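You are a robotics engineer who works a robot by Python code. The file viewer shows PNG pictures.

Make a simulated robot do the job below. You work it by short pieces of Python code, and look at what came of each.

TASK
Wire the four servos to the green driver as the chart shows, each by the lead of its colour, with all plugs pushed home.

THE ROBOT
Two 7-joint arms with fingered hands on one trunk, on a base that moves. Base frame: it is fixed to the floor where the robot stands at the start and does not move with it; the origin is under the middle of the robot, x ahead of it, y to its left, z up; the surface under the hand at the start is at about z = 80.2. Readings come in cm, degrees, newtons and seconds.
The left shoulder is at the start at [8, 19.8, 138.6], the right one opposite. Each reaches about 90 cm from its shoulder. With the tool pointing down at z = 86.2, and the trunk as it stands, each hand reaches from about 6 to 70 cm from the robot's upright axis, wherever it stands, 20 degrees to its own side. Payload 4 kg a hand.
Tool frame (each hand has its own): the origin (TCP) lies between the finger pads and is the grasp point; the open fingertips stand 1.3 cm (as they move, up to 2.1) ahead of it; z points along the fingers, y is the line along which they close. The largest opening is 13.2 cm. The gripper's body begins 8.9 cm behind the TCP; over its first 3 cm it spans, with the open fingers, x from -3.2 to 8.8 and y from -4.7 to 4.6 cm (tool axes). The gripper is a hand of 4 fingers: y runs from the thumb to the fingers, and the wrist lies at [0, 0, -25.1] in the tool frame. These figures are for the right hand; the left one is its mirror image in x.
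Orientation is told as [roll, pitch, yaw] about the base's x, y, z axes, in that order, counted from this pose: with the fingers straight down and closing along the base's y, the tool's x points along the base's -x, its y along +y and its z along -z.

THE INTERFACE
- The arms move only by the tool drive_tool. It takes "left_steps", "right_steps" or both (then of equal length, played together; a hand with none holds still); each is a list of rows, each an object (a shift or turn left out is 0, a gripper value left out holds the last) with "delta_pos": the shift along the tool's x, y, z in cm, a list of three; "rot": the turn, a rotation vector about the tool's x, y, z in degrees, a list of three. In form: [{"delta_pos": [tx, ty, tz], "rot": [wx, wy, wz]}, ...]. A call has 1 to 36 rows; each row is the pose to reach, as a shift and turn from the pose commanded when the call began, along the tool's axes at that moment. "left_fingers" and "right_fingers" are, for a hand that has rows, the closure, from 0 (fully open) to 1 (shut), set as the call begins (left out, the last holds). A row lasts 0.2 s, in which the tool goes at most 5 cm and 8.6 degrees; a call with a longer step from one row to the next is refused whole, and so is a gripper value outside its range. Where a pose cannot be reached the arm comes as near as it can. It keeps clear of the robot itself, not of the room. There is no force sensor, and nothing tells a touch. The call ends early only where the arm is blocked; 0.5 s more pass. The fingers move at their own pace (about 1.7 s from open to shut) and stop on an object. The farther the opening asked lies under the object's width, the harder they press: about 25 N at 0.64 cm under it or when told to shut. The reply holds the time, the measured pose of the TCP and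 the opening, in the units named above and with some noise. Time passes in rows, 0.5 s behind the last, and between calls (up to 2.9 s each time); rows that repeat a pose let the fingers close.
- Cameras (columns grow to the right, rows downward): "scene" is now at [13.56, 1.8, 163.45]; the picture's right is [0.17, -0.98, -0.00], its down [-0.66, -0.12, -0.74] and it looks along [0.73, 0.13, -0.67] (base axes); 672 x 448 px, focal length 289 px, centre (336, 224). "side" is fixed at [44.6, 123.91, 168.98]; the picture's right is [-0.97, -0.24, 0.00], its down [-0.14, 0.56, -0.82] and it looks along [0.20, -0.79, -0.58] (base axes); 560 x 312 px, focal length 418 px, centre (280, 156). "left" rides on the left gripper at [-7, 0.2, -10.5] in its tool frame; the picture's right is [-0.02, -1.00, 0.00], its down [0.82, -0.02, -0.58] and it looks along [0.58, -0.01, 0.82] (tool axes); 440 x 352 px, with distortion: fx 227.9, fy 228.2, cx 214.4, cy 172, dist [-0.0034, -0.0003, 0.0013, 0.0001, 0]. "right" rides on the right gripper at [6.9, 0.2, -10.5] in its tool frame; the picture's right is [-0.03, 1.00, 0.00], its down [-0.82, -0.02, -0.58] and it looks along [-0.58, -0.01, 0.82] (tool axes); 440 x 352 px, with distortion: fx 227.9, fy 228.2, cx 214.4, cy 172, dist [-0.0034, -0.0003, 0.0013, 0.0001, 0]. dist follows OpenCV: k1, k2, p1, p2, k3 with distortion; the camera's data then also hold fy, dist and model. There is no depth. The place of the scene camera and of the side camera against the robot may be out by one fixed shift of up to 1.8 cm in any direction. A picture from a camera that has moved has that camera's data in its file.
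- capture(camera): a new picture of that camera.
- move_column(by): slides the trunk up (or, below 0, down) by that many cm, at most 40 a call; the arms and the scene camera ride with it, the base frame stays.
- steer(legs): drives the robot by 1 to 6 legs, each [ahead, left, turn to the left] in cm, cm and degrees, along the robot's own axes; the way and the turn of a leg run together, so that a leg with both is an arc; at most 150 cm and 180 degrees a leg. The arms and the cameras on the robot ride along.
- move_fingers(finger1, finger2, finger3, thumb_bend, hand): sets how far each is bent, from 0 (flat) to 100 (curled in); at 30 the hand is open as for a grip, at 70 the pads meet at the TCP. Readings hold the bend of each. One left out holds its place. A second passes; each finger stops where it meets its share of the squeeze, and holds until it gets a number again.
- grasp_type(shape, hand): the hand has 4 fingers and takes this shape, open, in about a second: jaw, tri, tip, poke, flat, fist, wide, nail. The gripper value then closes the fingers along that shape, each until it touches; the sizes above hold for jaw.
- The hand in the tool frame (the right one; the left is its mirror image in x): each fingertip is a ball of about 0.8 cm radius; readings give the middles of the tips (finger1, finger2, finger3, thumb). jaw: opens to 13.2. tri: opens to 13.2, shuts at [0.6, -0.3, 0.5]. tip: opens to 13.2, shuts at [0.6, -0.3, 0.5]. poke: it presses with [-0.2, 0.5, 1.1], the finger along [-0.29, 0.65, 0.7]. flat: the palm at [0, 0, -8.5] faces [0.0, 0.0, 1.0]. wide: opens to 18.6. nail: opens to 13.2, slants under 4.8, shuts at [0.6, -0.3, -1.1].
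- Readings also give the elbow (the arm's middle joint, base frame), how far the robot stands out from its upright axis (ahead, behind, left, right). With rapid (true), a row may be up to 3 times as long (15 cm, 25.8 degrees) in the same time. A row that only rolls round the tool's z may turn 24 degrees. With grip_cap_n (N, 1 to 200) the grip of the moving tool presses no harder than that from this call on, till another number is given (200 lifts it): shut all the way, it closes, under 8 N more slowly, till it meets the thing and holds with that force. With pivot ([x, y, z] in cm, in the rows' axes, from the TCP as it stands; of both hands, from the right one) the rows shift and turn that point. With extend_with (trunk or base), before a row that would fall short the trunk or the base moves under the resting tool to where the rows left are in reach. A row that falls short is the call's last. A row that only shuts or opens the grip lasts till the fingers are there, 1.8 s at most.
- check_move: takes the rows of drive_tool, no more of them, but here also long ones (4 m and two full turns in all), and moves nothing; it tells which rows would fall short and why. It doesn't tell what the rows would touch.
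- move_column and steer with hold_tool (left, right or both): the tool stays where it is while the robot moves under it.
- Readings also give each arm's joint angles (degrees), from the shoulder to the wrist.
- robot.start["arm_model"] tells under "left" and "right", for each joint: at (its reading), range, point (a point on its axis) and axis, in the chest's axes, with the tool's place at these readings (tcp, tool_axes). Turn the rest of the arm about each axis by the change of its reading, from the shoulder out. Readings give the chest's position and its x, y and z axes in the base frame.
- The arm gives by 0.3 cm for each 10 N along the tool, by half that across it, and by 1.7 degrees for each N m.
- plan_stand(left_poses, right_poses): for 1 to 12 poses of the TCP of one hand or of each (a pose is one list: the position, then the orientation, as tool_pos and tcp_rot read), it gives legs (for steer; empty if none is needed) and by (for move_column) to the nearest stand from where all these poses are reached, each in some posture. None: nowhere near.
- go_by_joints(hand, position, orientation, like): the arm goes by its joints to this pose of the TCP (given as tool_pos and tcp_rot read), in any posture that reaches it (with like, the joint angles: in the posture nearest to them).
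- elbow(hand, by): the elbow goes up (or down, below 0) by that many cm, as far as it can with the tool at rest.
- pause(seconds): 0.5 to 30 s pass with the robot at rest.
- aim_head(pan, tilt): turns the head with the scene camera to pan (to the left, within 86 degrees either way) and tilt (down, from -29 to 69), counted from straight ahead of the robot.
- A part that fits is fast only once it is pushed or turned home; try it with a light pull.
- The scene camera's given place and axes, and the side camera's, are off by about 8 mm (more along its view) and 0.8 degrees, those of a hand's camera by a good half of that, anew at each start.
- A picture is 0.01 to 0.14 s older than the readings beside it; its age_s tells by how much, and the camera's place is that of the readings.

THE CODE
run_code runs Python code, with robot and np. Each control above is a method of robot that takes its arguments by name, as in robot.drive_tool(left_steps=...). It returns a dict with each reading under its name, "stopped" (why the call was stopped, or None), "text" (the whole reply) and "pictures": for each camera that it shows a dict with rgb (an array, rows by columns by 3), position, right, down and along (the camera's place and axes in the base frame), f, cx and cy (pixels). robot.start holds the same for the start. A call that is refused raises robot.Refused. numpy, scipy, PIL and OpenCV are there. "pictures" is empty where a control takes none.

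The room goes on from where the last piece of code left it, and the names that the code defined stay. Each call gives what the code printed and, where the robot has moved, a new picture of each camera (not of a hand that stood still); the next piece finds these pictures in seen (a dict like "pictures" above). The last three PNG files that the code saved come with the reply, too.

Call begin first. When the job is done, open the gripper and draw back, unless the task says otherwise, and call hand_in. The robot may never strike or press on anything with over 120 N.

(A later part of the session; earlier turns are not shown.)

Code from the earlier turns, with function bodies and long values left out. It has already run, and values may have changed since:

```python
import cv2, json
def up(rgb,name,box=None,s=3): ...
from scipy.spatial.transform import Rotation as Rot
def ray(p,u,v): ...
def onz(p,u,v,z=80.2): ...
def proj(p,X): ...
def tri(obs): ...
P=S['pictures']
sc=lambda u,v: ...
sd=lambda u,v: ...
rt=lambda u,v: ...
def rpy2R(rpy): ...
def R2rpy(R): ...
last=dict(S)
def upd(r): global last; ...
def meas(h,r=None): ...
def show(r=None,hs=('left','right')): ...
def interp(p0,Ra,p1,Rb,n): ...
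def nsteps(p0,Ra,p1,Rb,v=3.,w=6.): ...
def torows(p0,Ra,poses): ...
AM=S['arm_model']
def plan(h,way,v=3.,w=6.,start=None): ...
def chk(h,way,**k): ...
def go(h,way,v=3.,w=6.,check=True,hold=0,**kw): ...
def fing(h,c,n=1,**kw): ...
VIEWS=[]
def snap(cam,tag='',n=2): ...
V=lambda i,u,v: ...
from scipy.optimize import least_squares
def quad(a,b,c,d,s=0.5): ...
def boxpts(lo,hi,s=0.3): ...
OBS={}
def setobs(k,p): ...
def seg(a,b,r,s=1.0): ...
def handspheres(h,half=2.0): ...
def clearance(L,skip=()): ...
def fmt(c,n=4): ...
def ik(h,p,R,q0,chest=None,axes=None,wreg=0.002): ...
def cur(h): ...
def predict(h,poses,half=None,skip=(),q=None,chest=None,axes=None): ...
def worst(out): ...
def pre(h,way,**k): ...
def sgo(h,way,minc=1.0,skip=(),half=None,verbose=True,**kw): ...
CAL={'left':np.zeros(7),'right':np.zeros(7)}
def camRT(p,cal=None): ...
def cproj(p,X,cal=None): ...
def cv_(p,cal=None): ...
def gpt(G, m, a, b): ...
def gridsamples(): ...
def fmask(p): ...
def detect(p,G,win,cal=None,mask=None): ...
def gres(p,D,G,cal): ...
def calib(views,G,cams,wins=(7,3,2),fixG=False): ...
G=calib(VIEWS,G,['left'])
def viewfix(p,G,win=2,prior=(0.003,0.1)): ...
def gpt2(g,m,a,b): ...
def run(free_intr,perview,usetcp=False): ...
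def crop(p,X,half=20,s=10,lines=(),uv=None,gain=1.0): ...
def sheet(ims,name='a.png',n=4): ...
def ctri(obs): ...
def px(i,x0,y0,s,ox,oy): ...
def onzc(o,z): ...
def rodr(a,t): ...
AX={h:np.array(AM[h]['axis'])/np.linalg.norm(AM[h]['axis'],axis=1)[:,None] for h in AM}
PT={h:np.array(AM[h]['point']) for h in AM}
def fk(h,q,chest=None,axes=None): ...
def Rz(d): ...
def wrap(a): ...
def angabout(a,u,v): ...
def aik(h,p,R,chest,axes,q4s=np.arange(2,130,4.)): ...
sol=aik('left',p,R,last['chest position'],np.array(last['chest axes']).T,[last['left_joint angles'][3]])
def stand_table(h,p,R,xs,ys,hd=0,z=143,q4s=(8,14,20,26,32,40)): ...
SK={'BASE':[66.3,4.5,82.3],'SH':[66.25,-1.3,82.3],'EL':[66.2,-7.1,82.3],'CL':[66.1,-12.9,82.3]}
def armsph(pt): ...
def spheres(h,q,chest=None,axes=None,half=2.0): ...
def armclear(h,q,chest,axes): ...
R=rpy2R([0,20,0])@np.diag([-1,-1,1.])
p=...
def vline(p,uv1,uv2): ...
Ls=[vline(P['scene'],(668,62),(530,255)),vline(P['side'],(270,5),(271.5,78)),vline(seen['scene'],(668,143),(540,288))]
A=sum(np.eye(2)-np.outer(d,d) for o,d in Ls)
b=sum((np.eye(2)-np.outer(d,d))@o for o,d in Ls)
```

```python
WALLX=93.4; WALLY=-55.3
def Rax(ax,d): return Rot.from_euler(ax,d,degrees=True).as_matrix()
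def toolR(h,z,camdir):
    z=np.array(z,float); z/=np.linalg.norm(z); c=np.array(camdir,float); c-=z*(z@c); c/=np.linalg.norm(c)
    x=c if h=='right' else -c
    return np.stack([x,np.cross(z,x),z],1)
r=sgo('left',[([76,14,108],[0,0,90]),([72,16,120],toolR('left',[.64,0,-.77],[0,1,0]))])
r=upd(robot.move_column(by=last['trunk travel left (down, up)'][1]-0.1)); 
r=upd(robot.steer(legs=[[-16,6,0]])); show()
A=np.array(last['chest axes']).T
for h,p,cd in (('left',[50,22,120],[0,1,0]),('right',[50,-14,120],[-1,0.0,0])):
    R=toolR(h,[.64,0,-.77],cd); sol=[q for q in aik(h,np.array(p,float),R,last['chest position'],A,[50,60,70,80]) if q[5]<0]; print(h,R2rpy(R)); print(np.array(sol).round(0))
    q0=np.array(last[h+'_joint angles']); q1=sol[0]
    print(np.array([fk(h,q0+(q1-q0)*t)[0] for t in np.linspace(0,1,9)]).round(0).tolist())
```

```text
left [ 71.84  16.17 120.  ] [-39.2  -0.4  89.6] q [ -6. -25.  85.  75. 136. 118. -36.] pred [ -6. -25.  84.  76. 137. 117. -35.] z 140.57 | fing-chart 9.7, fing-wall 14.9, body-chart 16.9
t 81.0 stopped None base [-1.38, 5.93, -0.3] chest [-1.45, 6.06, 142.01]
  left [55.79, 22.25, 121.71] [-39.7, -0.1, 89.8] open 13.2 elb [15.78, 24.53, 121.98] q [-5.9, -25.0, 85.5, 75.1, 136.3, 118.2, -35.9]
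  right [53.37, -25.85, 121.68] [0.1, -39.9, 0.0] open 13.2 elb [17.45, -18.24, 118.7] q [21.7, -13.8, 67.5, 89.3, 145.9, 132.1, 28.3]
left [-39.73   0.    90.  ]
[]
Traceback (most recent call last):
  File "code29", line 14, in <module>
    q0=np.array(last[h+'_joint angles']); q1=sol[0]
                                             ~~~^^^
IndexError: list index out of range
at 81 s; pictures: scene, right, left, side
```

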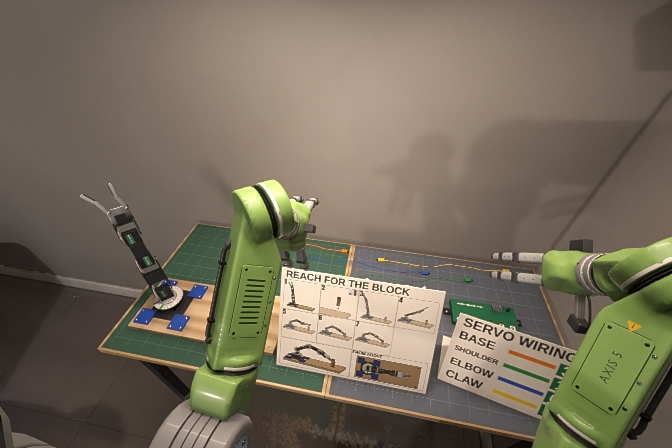

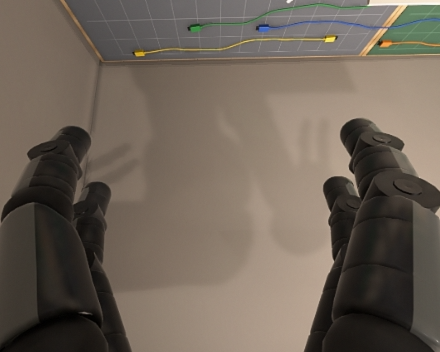

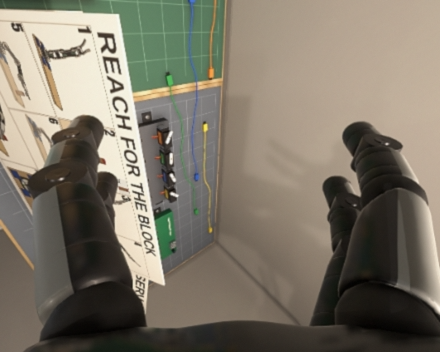

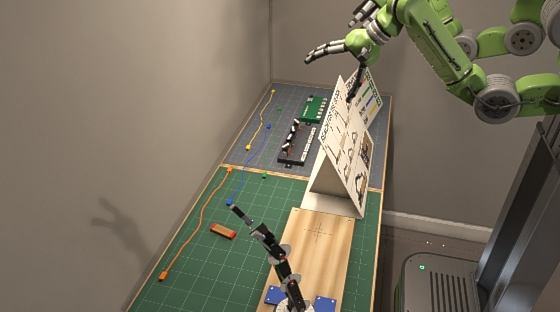

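```python
print(last['trunk travel left (down, up)'])
A=np.array(last['chest axes']).T; TG={}
for h,p,cd in (('left',[55,24,123],[0,1,0]),('right',[55,-14,123],[-1,0.0,0])):
    R=toolR(h,[.64,0,-.77],cd); sol=[q for q in aik(h,np.array(p,float),R,last['chest position'],A,[76,84]) if q[5]<0]; print(h,R2rpy(R)); print(np.array(sol).round(0))
    q0=np.array(last[h+'_joint angles']); q1=sol[0]; TG[h]=(p,R,q1)
    print(np.array([fk(h,q0+(q1-q0)*t)[0] for t in np.linspace(0,1,9)]).round(0).tolist())
```

```text
[-83.1, 0.9]
left [-39.73   0.    90.  ]
[[  -3.  -25.   87.   76.   40. -122. -136.]
 [  -3.  -17.   76.   84.   44. -129. -132.]]
[[56.0, 22.0, 122.0], [60.0, 33.0, 132.0], [60.0, 36.0, 145.0], [58.0, 31.0, 156.0], [56.0, 21.0, 160.0], [57.0, 11.0, 155.0], [58.0, 8.0, 144.0], [59.0, 12.0, 131.0], [55.0, 24.0, 123.0]]
right [  0.   -39.73   0.  ]
[[   0.  -25.   87.   76.   42. -122.  -48.]
 [   0.  -17.   76.   84.   47. -129.  -44.]]
[[53.0, -26.0, 122.0], [55.0, -38.0, 129.0], [54.0, -42.0, 142.0], [53.0, -37.0, 154.0], [54.0, -25.0, 161.0], [57.0, -12.0, 158.0], [60.0, -4.0, 147.0], [60.0, -5.0, 133.0], [55.0, -14.0, 123.0]]
at 81 s; pictures: none, as the robot has not moved
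```

```python
fing('right',0.7); fing('left',0.7)
for h in ('right','left'):
    p,R,q=TG[h]
    try:
        r=upd(robot.go_by_joints(hand=h,position=list(map(float,p)),orientation=R2rpy(R).tolist(),like=q.tolist())); show(hs=[h]); print(r['text'][:150])
    except robot.Refused as e: print(h,'refused',e)
```

```text
t 90.9 stopped None base [-1.36, 5.92, -0.3] chest [-1.13, 5.96, 142.16]
  right [55.03, -13.88, 122.98] [0.1, -39.7, -0.2] open 4.03 elb [15.42, -13.58, 122.26] q [0.2, -26.7, 87.6, 76.9, 41.8, -121.3, -48.3]
time: 90.9
left_tool_pos: [56.02, 22.28, 121.74]
left_tcp_rot: [-39.6, 0.0, 89.6]
left_opening: 3.96
left_shape: jaw
left_bend: [58.0, 58.0, 58.0, 58.
t 96.1 stopped None base [-1.36, 5.92, -0.3] chest [-1.06, 6.02, 143.28]
  left [55.03, 24.09, 122.99] [-39.8, -0.2, 90.2] open 3.99 elb [15.78, 24.95, 122.18] q [-3.2, -24.5, 81.8, 81.1, 39.7, -122.1, -135.7]
time: 96.1
left_tool_pos: [55.03, 24.09, 122.99]
left_tcp_rot: [-39.8, -0.2, 90.2]
left_opening: 3.99
left_shape: jaw
left_bend: [58.0, 58.0, 58.0, 58
at 96 s; pictures: scene, right, left, side
```

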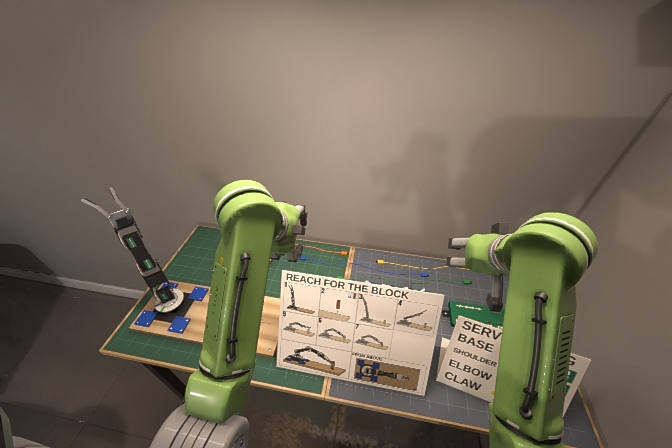

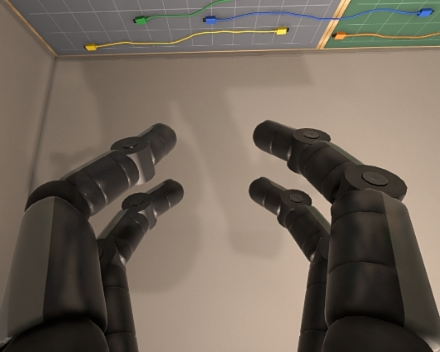

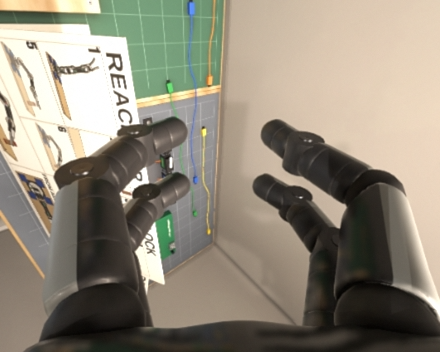

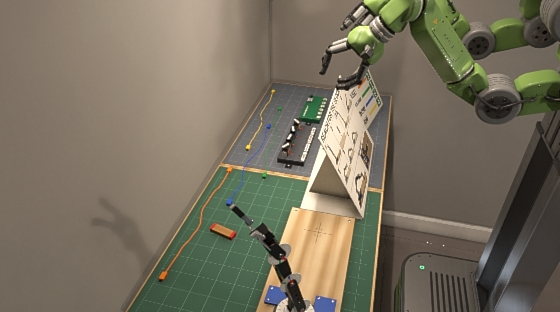

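```python
zf=[.64,0,-.77]
sgo('right',[([53,-14,123],toolR('right',zf,[0,1,0])),([52,-14,122],toolR('right',zf,[1,0,0]))],w=8)
def drive_to(x,y,hd=0,**kw):
    bx,by,bh=last['robot x, y, heading']; d=Rz(-bh)@np.array([x-bx,y-by,0])
    r=upd(robot.steer(legs=[[float(d[0]),float(d[1]),float(hd-bh)]],**kw)); print('base',r['robot x, y, heading'],r['stopped']); return r
sgo('left',[([53,24,122],None)])
drive_to(20,-10); drive_to(28,-10); show()
print(fmt(cur('left')),'|',fmt(cur('right')))
```

```text
right [ 51.95 -14.21 121.97] [   0.3   39.7 -179.4] q [   1.  -38.   94.   81.   42. -121.  130.] pred [   0.  -42.   95.   80.   37. -113.  127.] z 140.91 | fing-chart 13.2, fing-chart2 17.5, body-chart 23.0
left [ 52.89  23.84 121.85] [-39.8  -0.1  90.2] q [  -4.  -31.   89.   82.   41. -124. -134.] pred [  -3.  -31.   89.   80.   40. -123. -135.] z 140.46 | fing-chart 12.5, body-chart 22.2, cam-chart 23.8
base [20.6, -9.87, 0.3] None
base [28.11, -9.99, -0.2] None
t 107.0 stopped None base [28.11, -9.99, -0.2] chest [29.02, -10.05, 140.48]
  left [82.89, 7.88, 121.44] [-39.6, -0.1, 90.4] open 3.99 elb [43.8, 9.3, 119.97] q [-3.8, -30.7, 89.0, 81.4, 40.6, -124.2, -133.9]
  right [81.8, -30.12, 121.5] [0.4, 39.5, -179.4] open 4.03 elb [41.99, -29.79, 121.0] q [0.8, -38.2, 95.3, 80.1, 41.7, -120.5, 130.2]
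fing-wall 7.2, upper-chart 12.5, body-wall 13.1, fore-chart 13.6 | fing-wall 9.0, cam-wall 11.0, body-wall 15.0, upper-chart2 16.5
at 107 s; pictures: scene, right, left, side
```

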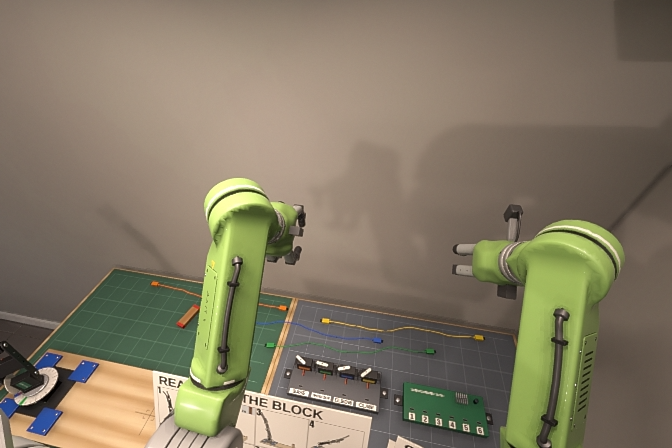

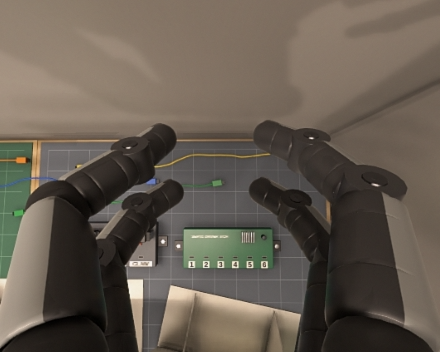

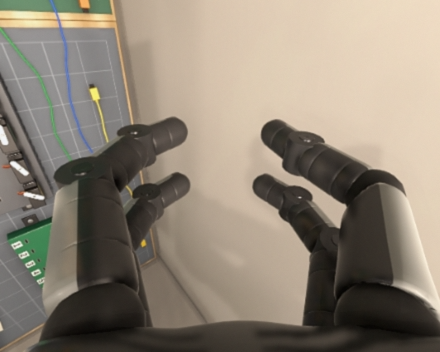

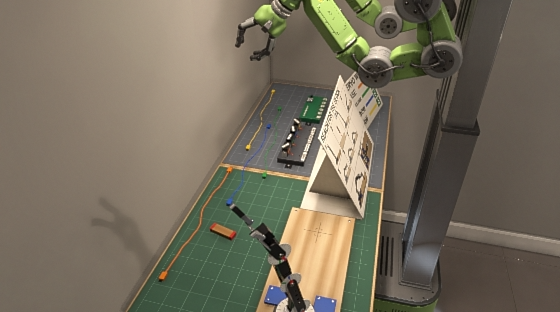

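```python
def trunk_up(hold='both'):
    for i in range(2):
        t=last['trunk travel left (down, up)'][1]
        if t>0.35:
            r=upd(robot.move_column(by=float(t-0.1),hold_tool=hold))
            if r['stopped']: print('column',r['stopped'])
    return last['chest position'][2]
def lean(az,t):
    "tool z for wrist leaning toward azimuth az by t degrees"
    a,t=np.radians(az),np.radians(t); return np.array([-np.sin(t)*np.cos(a),-np.sin(t)*np.sin(a),-np.cos(t)])
def hd(az): return np.array([np.cos(np.radians(az)),np.sin(np.radians(az)),0])
fing('right',0.0); n0=len(VIEWS)
for p,z,c in (([80,-28,108],lean(180,25),0),([78,-22,98],lean(180,15),0),([76,-30,93],lean(180,0),20),([78,-24,96],lean(0,0),90),([80,-30,94],lean(90,15),120),([78,-20,100],lean(180,10),170),([72,-30,90],lean(180,0),90),([69,-32,89],lean(0,5),0)):
    r=sgo('right',[(p,toolR('right',z,hd(c)))],hold=3,w=8)
    if r is None: break
    snap('right','rc',3)
sheet([cv2.resize(np.clip(v['rgb'],0,255).astype(np.uint8),None,fx=1,fy=1) for v in VIEWS[n0:]])
```

```text
right [ 80.19 -28.14 108.06] [ -0.1  25.2 179.8] q [  -3.  -37.   87.   70.   38. -117.  132.] pred [  -3.  -36.   86.   71.   38. -117.  132.] z 140.11 | cam-wall 9.5, fing-wall 10.7, upper-chart2 13.9
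right [ 77.85 -21.72  98.04] [  0.1  14.9 180. ] q [ -13.  -33.   80.   59.   33. -112.  139.] pred [ -12.  -31.   79.   59.   34. -112.  139.] z 140.11 | cam-wall 9.3, upper-chart2 10.0, fing-servo 10.1
right [ 75.96 -30.07  93.11] [  -0.4   -0.2 -160.2] q [   1.  -22.   75.   46.   43. -123.  112.] pred [   0.  -22.   73.   47.   43. -123.  112.] z 140.11 | fing-servo 8.2, cam-wall 8.4, upper-chart2 8.6
right [ 77.99 -24.06  95.95] [  0.1  -0.4 -89.7] q [  -8.  -15.   70.   49.   47. -131.   55.] pred [  -8.  -13.   68.   50.   48. -132.   56.] z 140.05 | fing-wall 6.9, upper-chart2 9.7, fing-servo 10.0
right [ 80.03 -30.13  93.97] [ -7.5 -12.6 -58.4] q [  -8.   -6.   58.   51.   32. -130.   20.] pred [  -8.   -6.   57.   51.   32. -130.   21.] z 140.05 | fing-wall 5.1, upper-chart2 8.0, body-wall 8.5
right [ 78.02 -19.95  99.69] [  1.5 -10.1 -10.2] q [ -15.  -19.   65.   68.   45. -132.  -18.] pred [ -14.  -18.   64.   69.   47. -133.  -17.] z 140.05 | upper-chart2 9.0, fore-chart2 9.5, upper-chart 10.1
right [ 71.93 -29.92  90.16] [ -0.2   0.2 -90. ] q [   0.  -30.   69.   58.   42. -121.   41.] pred [   1.  -29.   67.   60.   42. -122.   41.] z 140.05 | upper-chart2 6.1, fing-driver 6.4, fore-chart2 6.5
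right [ 68.91 -32.09  88.94] [ -0.1  -5.  179.8] q [   4.  -37.   83.   44.   39. -117.  126.] pred [   4.  -36.   81.   46.   40. -118.  126.] z 140.05 | fing-driver 3.5, fing-table 7.2, upper-chart2 7.7
at 127 s; pictures: scene, right, left, side, a.png
```

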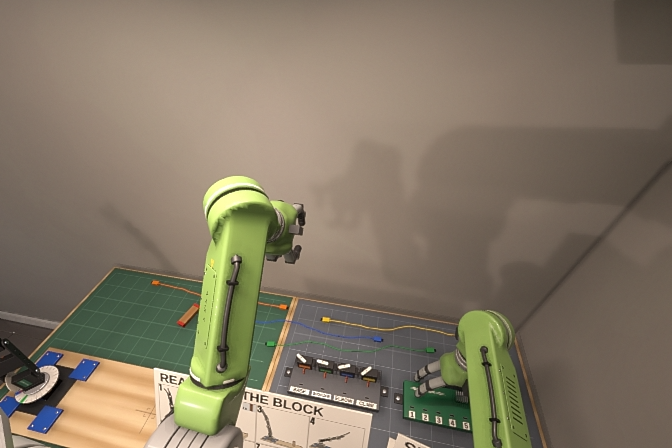

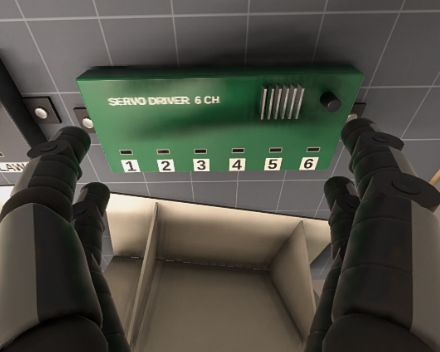

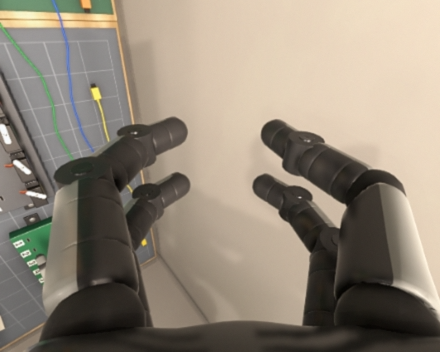

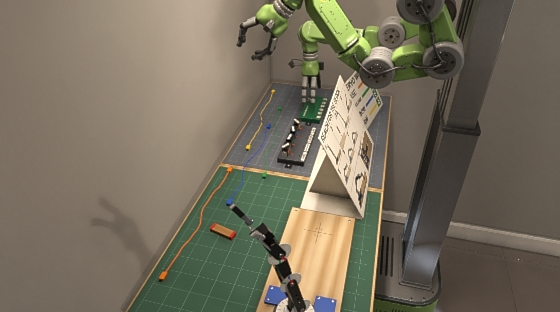

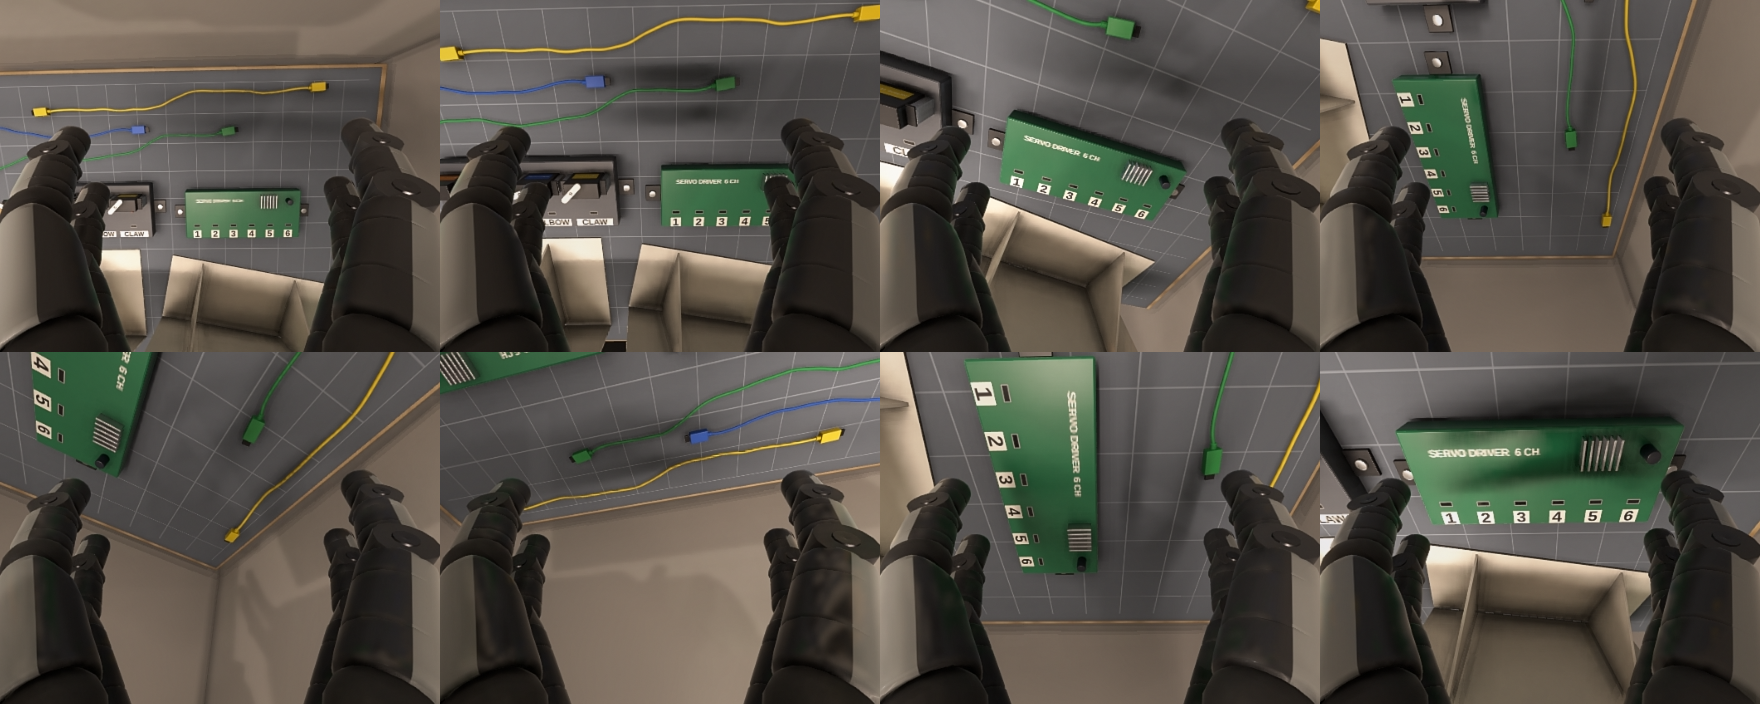

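```python
def fmask(p):
    m=np.ones((352,440),np.uint8)
    if p['cam']=='left': poly=[(15,352),(18,170),(45,120),(80,108),(110,120),(125,180),(152,310),(305,310),(318,175),(338,120),(370,112),(408,135),(440,190),(440,352)]
    else: poly=[(0,352),(0,185),(25,135),(70,120),(97,135),(118,185),(140,352),(298,352),(318,175),(336,118),(370,110),(410,135),(440,170),(440,352)]
    cv2.fillPoly(m,[np.array(poly)],0); return m
RV=[v for v in VIEWS if v['cam']=='right']
_=calib(RV,G,['right'],wins=(8,5,3,2),fixG=True)
def joint(views,G,zprior=None):
    Ds=[detect(p,G,2) for p in views]; n=len(views)
    from scipy.sparse import lil_matrix
    def f(x,det=False):
        g=x[:7]; C={'left':x[7:14],'right':x[14:21]}; out=[]
        for k,(p,D) in enumerate(zip(views,Ds)):
            r=gres(p,D,g,C[p['cam']]+np.r_[x[21+6*k:27+6*k],0])/0.12; r=np.sign(r)*np.sqrt(2*(np.sqrt(1+r*r)-1))*0.6; out.append(r)
        if det: return out
        out.append(x[21:]/np.tile([.0012]*3+[.04]*3,n)); out.append([x[13]/.002,x[20]/.002,(x[3]-5)/.005])
        if zprior: out.append([(x[4]-zprior[0])/zprior[1]])
        return np.concatenate(out)
    x0=np.r_[G,CAL['left'],CAL['right'],np.zeros(6*n)]
    s=least_squares(f,x0,x_scale=np.r_[.1,.1,.001,.01,.1,.1,.1,[.001,.001,.001,.1,.1,.1,.001]*2,[.001,.001,.001,.04,.04,.04]*n],max_nfev=25)
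    sd=np.sqrt(np.diag(np.linalg.inv(s.jac.T@s.jac)))
    print('cost',round(s.cost,1),'G',s.x[:7].round(3).tolist(),'sd z',sd[4].round(3))
    for c,i in(('left',7),('right',14)): print(c,np.degrees(s.x[i:i+3]).round(2),s.x[i+3:i+7].round(3).tolist(),'sd',sd[i+3:i+6])
    pv=s.x[21:].reshape(-1,6); print('perview rms',np.degrees(pv[:,:3].std(0)),pv[:,3:].std(0))
    return s.x
x1=joint(VIEWS,G); x2=joint(VIEWS,G,(80.25,0.01))
p=VIEWS[-1]
sheet([crop(p,None,14,16,uv=np.array(u)) for u in ((126,152),(200,151),(237,150),(313,149))]+[crop(VIEWS[-2],None,14,16,uv=np.array(u)) for u in ((126,41),(136,89))]+[crop(VIEWS[-4],None,14,16,uv=np.array(u)) for u in ((61,24),(61,58))])
```

```text
8 G [90.865, 10.461, -0.014, 5.004, 80.46, 20.456, 91.006] {'right': ([-0.24, -0.16, 0.2], [-0.008, -0.275, -0.088, -0.004])}
5 G [90.865, 10.461, -0.014, 5.004, 80.46, 20.456, 91.006] {'right': ([-0.34, -0.22, 0.21], [0.024, -0.333, -0.231, -0.0])}
3 G [90.865, 10.461, -0.014, 5.004, 80.46, 20.456, 91.006] {'right': ([-0.39, -0.25, 0.21], [0.046, -0.362, -0.3, 0.001])}
2 G [90.865, 10.461, -0.014, 5.004, 80.46, 20.456, 91.006] {'right': ([-0.4, -0.27, 0.2], [0.055, -0.37, -0.322, 0.002])}
[(10, 147, 0.16), (11, 166, 0.13), (12, 52, 0.23), (13, 116, 0.42), (14, 117, 0.14), (15, 176, 0.68), (16, 69, 1.06), (17, 3, 1.86)]
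cost 338.8 G [90.944, 10.416, -0.015, 5.002, 80.289, 20.42, 91.09] sd z 0.078
left [0.13 0.18 0.21] [-0.41, 0.029, -0.513, -0.0] sd [0.03 0.04 0.07]
right [-0.23 -0.21  0.2 ] [0.026, -0.366, -0.025, 0.0] sd [0.02 0.05 0.07]
perview rms [0.06 0.07 0.05] [0.02 0.04 0.04]
cost 338.9 G [90.95, 10.413, -0.015, 5.002, 80.251, 20.418, 91.096] sd z 0.01
left [0.13 0.18 0.21] [-0.406, 0.011, -0.484, -0.0] sd [0.02 0.02 0.04]
right [-0.23 -0.21  0.2 ] [0.03, -0.386, 0.006, 0.0] sd [0.02 0.03 0.03]
perview rms [0.06 0.07 0.05] [0.02 0.04 0.04]
at 127 s; pictures: a.png
```

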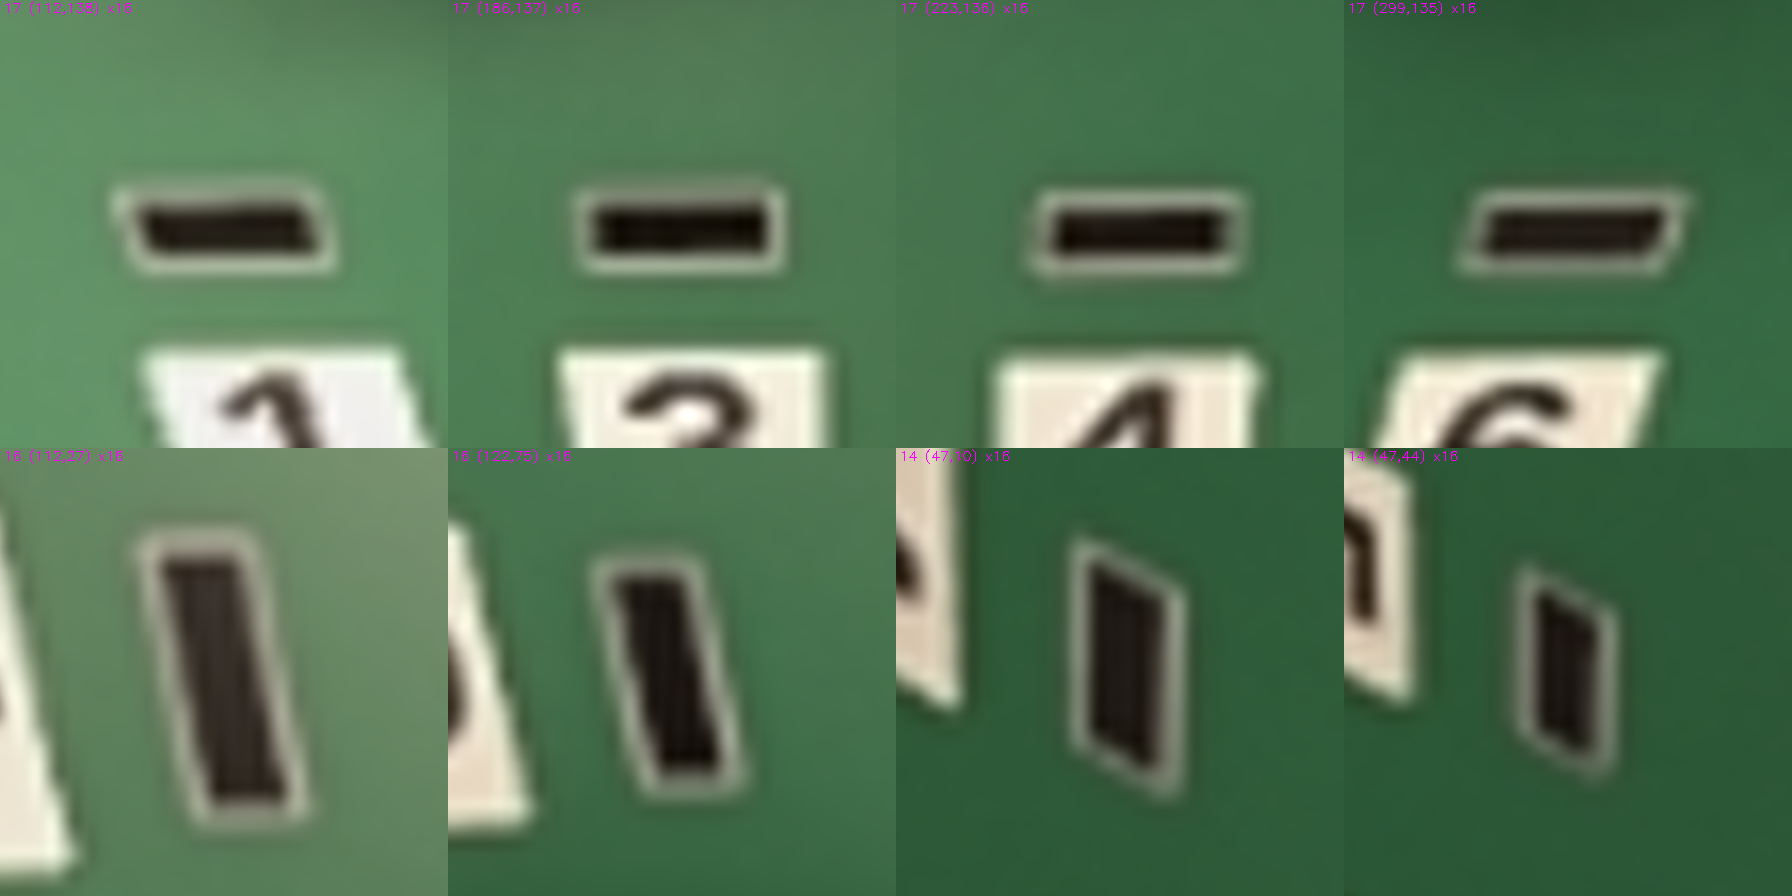

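```python
G=x2[:7].copy(); CAL['left']=x2[7:14].copy(); CAL['right']=x2[14:21].copy()
x2=joint(VIEWS,G,(80.25,0.02)); G=x2[:7].copy(); CAL['left']=x2[7:14].copy(); CAL['right']=x2[14:21].copy()
for k,p in enumerate(VIEWS): p['fix']=np.r_[x2[21+6*k:27+6*k],0]
def camRT(p,cal=None):
    R=np.stack([p['right'],p['down'],p['along']],1); R=Rot.from_matrix(R).as_matrix(); t=np.array(p['position'],float)
    if cal is None: cal=CAL.get(p.get('cam'),np.zeros(7))+p.get('fix',0)
    return R@Rot.from_rotvec(cal[:3]).as_matrix(), t+R@cal[3:6], 1+cal[6]
# nominal mount of given camera data in the tool frame
MNT={}
for h in ('left','right'):
    vs=[p for p in VIEWS if p['cam']==h]; Rs=[];ts=[]
    for p in vs:
        R,t,_=camRT(p,np.zeros(7)); Rs.append(p[h+'_R'].T@R); ts.append(p[h+'_R'].T@(t-p[h+'_p']))
    MNT[h]=(Rot.from_matrix(Rs).mean().as_matrix(),np.mean(ts,0)); print(h,MNT[h][1],np.std(ts,0),'true cam in tool',MNT[h][1]+MNT[h][0]@CAL[h][3:6])
def darkspot(p,uv,rad=(6,6)):
    g=p['rgb'].mean(2); u,v=uv
    for it in range(3):
        x0,y0=int(round(u)),int(round(v)); w=g[max(0,y0-rad[1]):y0+rad[1]+1,max(0,x0-rad[0]):x0+rad[0]+1]
        W=cv2.resize(w,None,fx=6,fy=6,interpolation=cv2.INTER_CUBIC); med=np.median(W); lo=W.min(); m=(W<lo+0.55*(med-lo)).astype(np.uint8)
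        n,lab,st,cen=cv2.connectedComponentsWithStats(m); 
        if n<2: return None
        c=np.array(W.shape[::-1])/2; j=1+np.argmin(np.linalg.norm(cen[1:]-c,axis=1)-np.sqrt(st[1:,4])*0.5)
        u=max(0,x0-rad[0])+(cen[j,0]+.5)/6-.5; v=max(0,y0-rad[1])+(cen[j,1]+.5)/6-.5
    return np.array([u,v])
DR={}
for k in range(1,7):
    X=np.array([65.95-0.048*(k-1),-24.1-3.27*(k-1),82.4]); obs=[]
    for i in (11,12,13,14,16,17):
        p=VIEWS[i]; u=cproj(p,X)[0]
        if 8<u[0]<430 and 8<u[1]<344 and fmask(p)[int(u[1]),int(u[0])]:
            d=darkspot(p,u,(8,8) if i in(16,17) else (6,6))
            if d is not None and np.linalg.norm(d-u)<4: obs.append((p,*d))
    DR[k],e=ctri(obs); print(k,DR[k],e)
sgo('right',[([74,-30,100],toolR('right',lean(180,5),hd(0)))])
sgo('left',[([84,6,110],toolR('left',lean(180,15),hd(90)))]); print(trunk_up())
pre('left',[([85,4,92],toolR('left',lean(180,5),hd(90)))])
```

```text
cost 354.8 G [90.953, 10.413, -0.014, 5.002, 80.249, 20.42, 91.095] sd z 0.019
left [0.13 0.18 0.19] [-0.401, 0.011, -0.482, -0.0] sd [0.02 0.02 0.04]
right [-0.21 -0.19  0.2 ] [0.024, -0.365, 0.016, 0.0] sd [0.02 0.03 0.03]
perview rms [0.06 0.07 0.05] [0.03 0.04 0.04]
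left [ -7.     0.22 -10.53] [0.05 0.07 0.08] true cam in tool [ -7.26   0.63 -10.93]
right [  6.96   0.19 -10.5 ] [0.09 0.09 0.05] true cam in tool [  7.25   0.22 -10.27]
1 [ 66.01 -24.26  82.44] [[0.1, 0.1], [0.1, -0.2], [0.1, -0.0], [-0.2, 0.0], [-0.1, 0.0]]
2 [ 65.94 -27.47  82.4 ] [[0.2, 0.0], [0.3, -0.1], [-0.0, -0.1], [-0.3, -0.1], [-0.4, 0.0]]
3 [ 65.9  -30.69  82.43] [[0.2, -0.0], [-0.4, -0.2], [0.0, 0.1], [-0.2, 0.0], [0.2, -0.0]]
4 [ 65.88 -33.87  82.46] [[0.2, -0.0], [0.2, -0.1], [0.0, -0.1], [0.0, 0.1], [-0.1, -0.1], [-0.4, 0.2]]
5 [ 65.84 -37.06  82.47] [[0.1, -0.1], [0.1, -0.2], [-0.1, 0.1], [-0.0, 0.1], [-0.1, 0.2]]
6 [ 65.78 -40.29  82.44] [[0.1, -0.1], [0.2, 0.1], [-0.1, -0.0], [-0.1, -0.2], [-0.1, 0.2]]
right [ 74.07 -29.97 100.15] [   0.3    4.9 -179.8] q [   0.  -40.   96.   48.   43. -124.  133.] pred [   1.  -39.   95.   50.   44. -125.  133.] z 140.05 | cam-wall 10.9, upper-chart2 13.3, fing-servo 13.5
left [ 84.31   5.92 110.05] [-14.7   0.   89.9] q [  -5.  -13.   86.   47.   48. -134. -126.] pred [  -5.  -13.   84.   49.   48. -134. -126.] z 140.08 | fing-wall 4.7, body-wall 7.5, neck-wall 9.9
142.33
pre left ikerr 0.00 q [  -7.    2.   53.   39.   34. -107. -139.] fing-wall 2.8, upper-chart 4.3, body-wall 4.6, fore-chart 5.0, neck-wall 5.4
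at 133 s; pictures: scene, right, left, side
```

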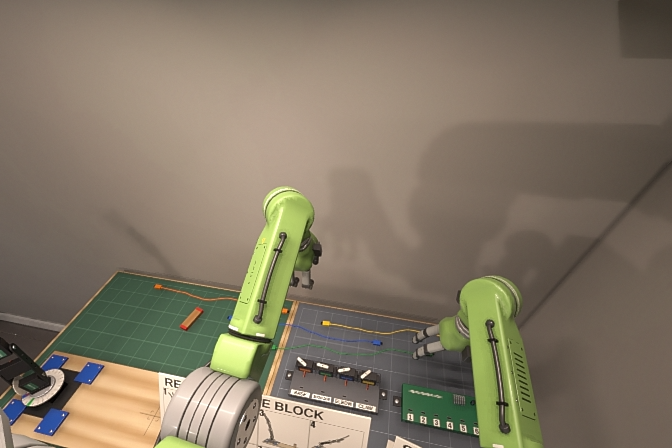

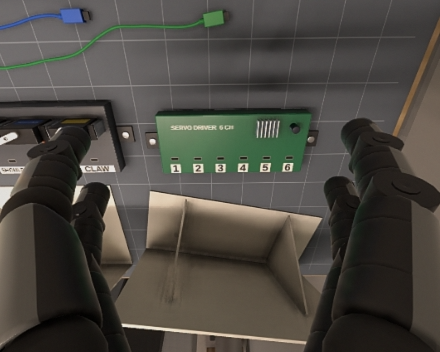

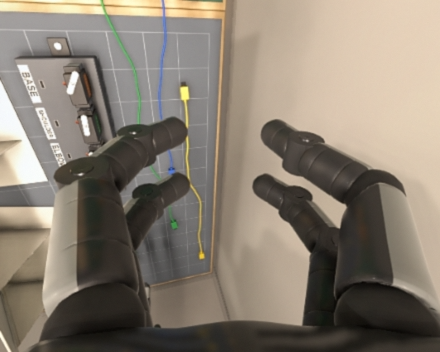

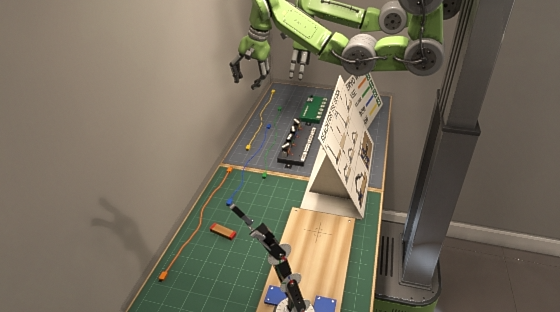

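```python
HL,HW,HT=1.1,0.66,0.39; TL,TW,TT=0.7,0.415,0.125; ZT=80.25
def boxes(): return [(np.array([0,0,0.]),np.array([HL,HW,HT])),(np.array([HL+TL/2,0,0]),np.array([TL/2,TW,TT]))]
def boxedges(c,h):
    E=[]
    for ax in range(3):
        o=[i for i in range(3) if i!=ax]
        for s0 in(-1,1):
            for s1 in(-1,1):
                a=c.copy();a[o[0]]+=s0*h[o[0]];a[o[1]]+=s1*h[o[1]]; b=a.copy();a[ax]-=h[ax];b[ax]+=h[ax]
                n0=np.zeros(3);n0[o[0]]=s0;n1=np.zeros(3);n1[o[1]]=s1
                E.append((a,b,n0,n1,2*h[o[1]],2*h[o[0]]))
    return E
def raybox(o,X,c,h,eps=0.02):
    d=X-o; d=np.where(np.abs(d)<1e-9,1e-9,d); t1=(c-h+eps-o)/d; t2=(c+h-eps-o)/d
    tn=np.minimum(t1,t2).max(1); tf=np.maximum(t1,t2).min(1); return (tn<tf)&(tn<1)&(tf>0)
def fingersph(p):
    L=[]
    for h in('left','right'):
        for t in p[h+'_tips']:
            s=np.sign(t[1]); nail=t[2]<-0.5; e=t+(np.array([0,s*2.2,-0.1]) if nail else np.array([0,s*1.6,-1.3]))
            k=np.array([t[0],s*max(4.3,abs(t[1])+.3),-4.3]); S_=np.vstack([seg(t,e,0.86,.3),seg(e,k,1.0,.4),seg(k,[t[0],s*3.2,-9],1.2,.6)])
            L.append(np.c_[S_[:,:3]@p[h+'_R'].T+p[h+'_p'],S_[:,3]])
    return np.vstack(L)
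def occl(o,X,S_):
    d=X-o; L=np.linalg.norm(d,axis=1); d=d/L[:,None]; c=S_[:,:3]-o; t=d@c.T; r2=(c*c).sum(1)[None]-t*t; rr=S_[:,3][None]**2
    return ((r2<rr)&(t>0)&(t-np.sqrt(np.maximum(rr-r2,0))<L[:,None]+0.05)).any(1)
def plugsamples(p,c,R):
    Rc,o,_=camRT(p); ol=R.T@(o-c); B=boxes(); out=[]; pxs=np.linalg.norm(ol)/p['f']
    for bi,(bc,bh) in enumerate(B):
        for a,b,n0,n1,w0,w1 in boxedges(bc,bh):
            if bi==1 and abs(a[0]-HL)<1e-6 and abs(b[0]-HL)<1e-6: continue
            v=ol-(a+b)/2; v/=np.linalg.norm(v); f0,f1=n0@v,n1@v
            if f0<=0 and f1<=0: continue
            sil=not(f0>0 and f1>0)
            if not sil and min(f0*w0,f1*w1)/pxs<2.2: continue
            n=max(2,int(np.linalg.norm(b-a)/pxs/1.2)); L=np.linalg.norm(b-a); m=min(0.4,1.0*pxs/L)
            for s in np.linspace(m,1-m,n): out.append((*(a+(b-a)*s),*((b-a)/L),bi))
    A=np.array(out); ok=np.ones(len(A),bool)
    for bc,bh in B+[(np.array([-HL-.3,0,0]),np.array([.3,.27,.27]))]: ok&=~raybox(ol,A[:,:3],bc,bh)
    ok&=~occl(o,A[:,:3]@R.T+c,fingersph(p)); return A[ok]
def plugedges(p,c,R,win):
    A=plugsamples(p,c,R)
    if not len(A): return np.zeros((0,8))
    X=A[:,:3]@R.T+c; u=cproj(p,X); t=cproj(p,X+0.05*A[:,3:6]@R.T)-u; t/=np.linalg.norm(t,axis=1)[:,None]+1e-9; n=np.c_[-t[:,1],t[:,0]]
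    if 'lin' not in p: p['lin']=[np.ascontiguousarray(p['rgb'][:,:,k]).astype(np.float32) for k in range(3)]
    s=np.arange(-win-.5,win+.51,0.125); xs=(u[:,0,None]+s*n[:,0,None]).astype(np.float32); ys=(u[:,1,None]+s*n[:,1,None]).astype(np.float32)
    pr=np.stack([cv2.remap(g,xs,ys,cv2.INTER_CUBIC,borderMode=cv2.BORDER_REPLICATE) for g in p['lin']],2)
    gr=np.linalg.norm(pr[:,8:]-pr[:,:-8],axis=2); sc_=s[4:-4]; out=[]
    for i in range(len(A)):
        if not(2<u[i,0]<p['rgb'].shape[1]-3 and 2<u[i,1]<p['rgb'].shape[0]-3): continue
        g=gr[i]; pk=np.where((g[1:-1]>=g[:-2])&(g[1:-1]>g[2:]))[0]+1
        if not len(pk): continue
        j=pk[np.argmax(np.minimum(g[pk],70)*np.exp(-.5*(sc_[pk]/(0.6*win))**2))]
        if g[j]<10: continue
        lo,hi=max(0,j-4),min(len(g),j+5); w=np.maximum(g[lo:hi]-0.8*g[j],0); d=(w*sc_[lo:hi]).sum()/w.sum()
        out.append((*A[i,:3],*(u[i]+d*n[i]),*n[i],min(1,g[j]/40)))
    return np.array(out).reshape(-1,8)
def fitplug(views,c,R,sp=(1,1,1),sr=(20,20,20),wins=(4,2.5,1.5,1.2),extra=None,verbose=True):
    "sp: prior sd along plug axes (cm), sr: prior sd about plug axes (deg)"
    c0,Ra=np.array(c,float),np.array(R); x=np.zeros(6); pose=lambda x:(c0+Ra@x[:3],Ra@Rot.from_rotvec(x[3:],degrees=True).as_matrix())
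    for win in wins:
        E=[plugedges(p,*pose(x),win) for p in views]
        def f(x):
            c,R=pose(x); o=[]
            for p,e in zip(views,E):
                if len(e):
                    r=((cproj(p,e[:,:3]@R.T+c)-e[:,3:5])*e[:,5:7]).sum(1); k=max(.3,win/4); o.append(np.sign(r)*np.sqrt(np.log1p((r/k)**2))*k/0.4*e[:,7])
            o.append(x/np.r_[sp,sr])
            if extra is not None: o.append(extra(c,R))
            return np.concatenate(o)
        s=least_squares(f,x+1e-4,x_scale=[.1]*3+[3]*3); x=s.x
    c,R=pose(x); sd=np.sqrt(np.diag(np.linalg.inv(s.jac.T@s.jac)))
    if verbose: print('plug c',c,'axis',R[:,0],'w',R[:,1],'n',[len(e) for e in E],'res',[round(float(np.median(np.abs(((cproj(p,e[:,:3]@R.T+c)-e[:,3:5])*e[:,5:7]).sum(1)))),2) for p,e in zip(views,E) if len(e)],'sd',sd)
    return c,R
def pluglines(p,c,R,col=(255,0,255)):
    Rc,o,_=camRT(p); ol=R.T@(o-c); L=[]
    for bc,bh in boxes():
        for a,b,n0,n1,w0,w1 in boxedges(bc,bh):
            v=ol-(a+b)/2
            if n0@v>0 or n1@v>0: L.append((R@a+c,R@b+c))
    return (L,col)
def plugshow(views,c,R,half=32,s=6,name='a.png',gain=1.3,extra=(),n=4):
    ims=[]
    for p in views: ims+=[crop(p,c+R[:,0]*.3,half,s,gain=gain),crop(p,c+R[:,0]*.3,half,s,[pluglines(p,c,R)]+list(extra),gain=gain)]
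    sheet(ims,name,n)
def flatR(az): return Rz(az)
def fittable(views,xy,az,**k): return fitplug(views,[xy[0],xy[1],ZT+HT],Rz(az),sp=(1,1,.03),sr=(1,1,20),**k)
upd(robot.grasp_type(shape='nail',hand='left')); fing('left',0.78)
upd(robot.elbow(hand='left',by=10))
sgo('left',[([85.5,-1,94],toolR('left',lean(180,4),hd(90)))],hold=2); upd(robot.elbow(hand='left',by=10)); print(trunk_up(),last['left_joint angles'])
a=snap('left','pk',3); c,R=fittable([a,VIEWS[8]],(86.4,1.7),92); plugshow([a,VIEWS[8]],c,R)
```

```text
left [85.55 -0.93 94.01] [-4.1 -0.2 89.8] q [ -13.    4.   60.   28.   32. -106. -134.] pred [ -13.    5.   59.   27.   32. -105. -134.] z 142.9 | fing-wall 2.6, body-wall 4.1, neck-wall 4.8
143.37 [-12.7, 5.1, 71.0, 7.3, 27.5, -95.0, -138.6]
plug c [86.59  1.66 80.64] axis [-0.08  1.    0.01] w [-1.   -0.08 -0.03] n [73, 65] res [0.37, 0.18] sd [0.01 0.01 0.02 0.83 0.79 0.48]
at 140 s; pictures: scene, left, side, a.png
```

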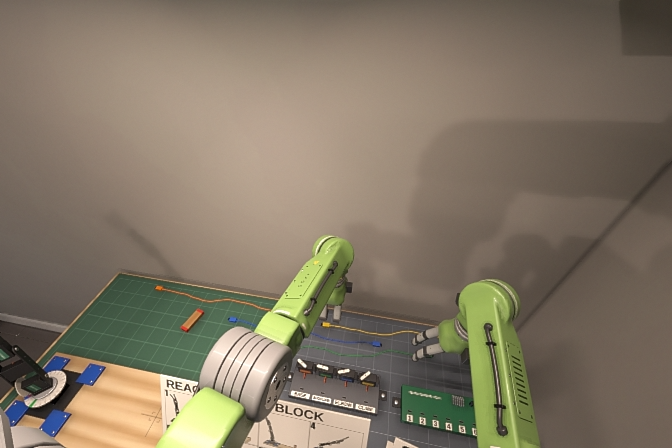

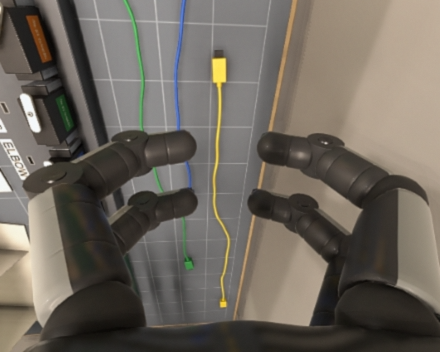

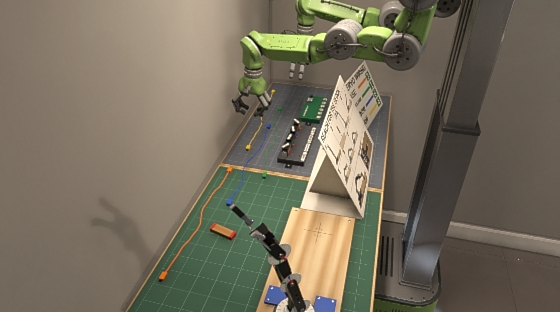

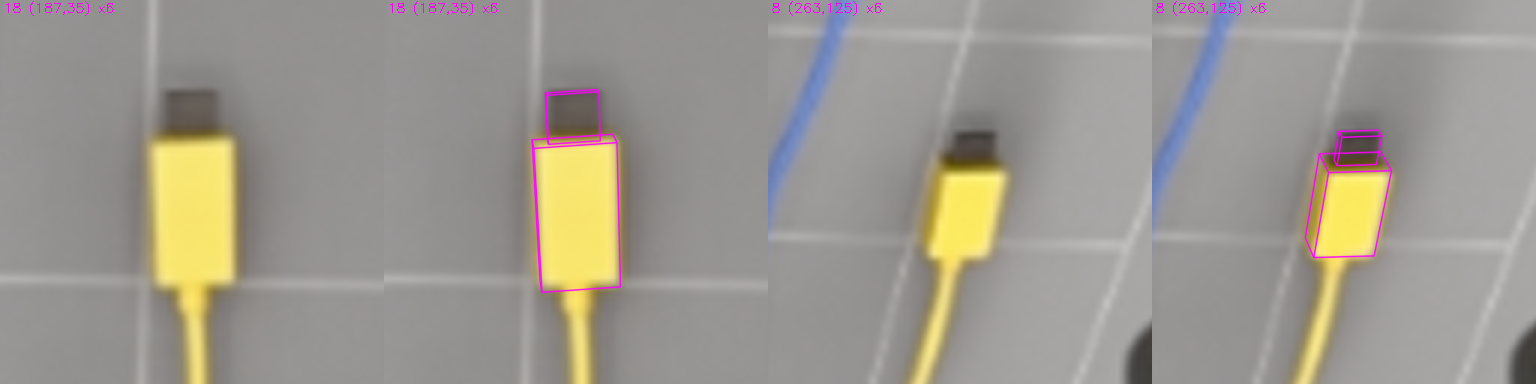

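```python
def tcpv(p,h=None):
    h=h or p['cam']; R,t,_=camRT(p,np.zeros(7)); Rt=R@MNT[h][0].T; return t-Rt@MNT[h][1],Rt
_snap=snap
def snap(cam,tag='',n=2):
    p=_snap(cam,tag,n)
    if cam in MNT: p[cam+'_p'],p[cam+'_R']=tcpv(p)
    return p
def relgo(h,start,way,v=1.,w=4.,hold=2,**kw):
    p0,Ra,poses=plan(h,way,v,w,start=start); poses+=[poses[-1]]*hold
    while poses:
        part,poses=poses[:36],poses[36:]
        r=upd(robot.drive_tool(**{h+'_steps':torows(p0,Ra,part)},**kw))
        if r['stopped']: print('STOPPED',r['stopped']); return r
        p0,Ra=part[-1]
    return r
SX={'left':-1,'right':1}
def pickpose(h,c,R,sa,dz,zt=-1.1):
    a=R[:,0].copy(); a[2]=0; a/=np.linalg.norm(a); Rt=toolR(h,[0,0,-1],a); pin=c+a*sa; pin[2]=ZT+0.8+dz
    return pin-Rt@np.array([-1.8*SX[h],0,zt]),Rt
FT={('fing','table')}
p,Rt=pickpose('left',c,R,0.7,2.0)
sgo('left',[(p+[-.3,0,4],Rt),(p,Rt)],hold=2,skip=FT,minc=0.5,v=2); print(last['left_fingertips'],last['left_opening'])
a=snap('left','pk',3); c,R=fittable([a],c,np.degrees(np.arctan2(R[1,0],R[0,0]))); plugshow([a],c,R,half=60,s=5)
print(fmt(cur('left'),6))
```

```text
left [86.46  3.94 82.19] [ 0.2  0.4 94.9] q [  -6.   24.   35.   11.   24.  -83. -145.] pred [  -6.   28.   30.    7.   22.  -77. -147.] z 142.26 | fing-wall 1.3, neck-wall 2.3, body-wall 2.3
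[[-1.74, 2.23, -1.04], [1.78, 2.22, -1.1], [1.77, -2.24, -1.09], [-1.83, -2.26, -1.08]] 2.84
plug c [86.59  1.58 80.62] axis [-0.06  1.    0.  ] w [-1.   -0.06 -0.02] n [131] res [0.11] sd [0.02 0.   0.03 0.54 0.46 0.28]
fing-table 0.8, fing-wall 1.3, neck-wall 2.3, body-wall 2.3, fore-wall 3.1, cam-wall 5.8
at 143 s; pictures: scene, left, side, a.png
```

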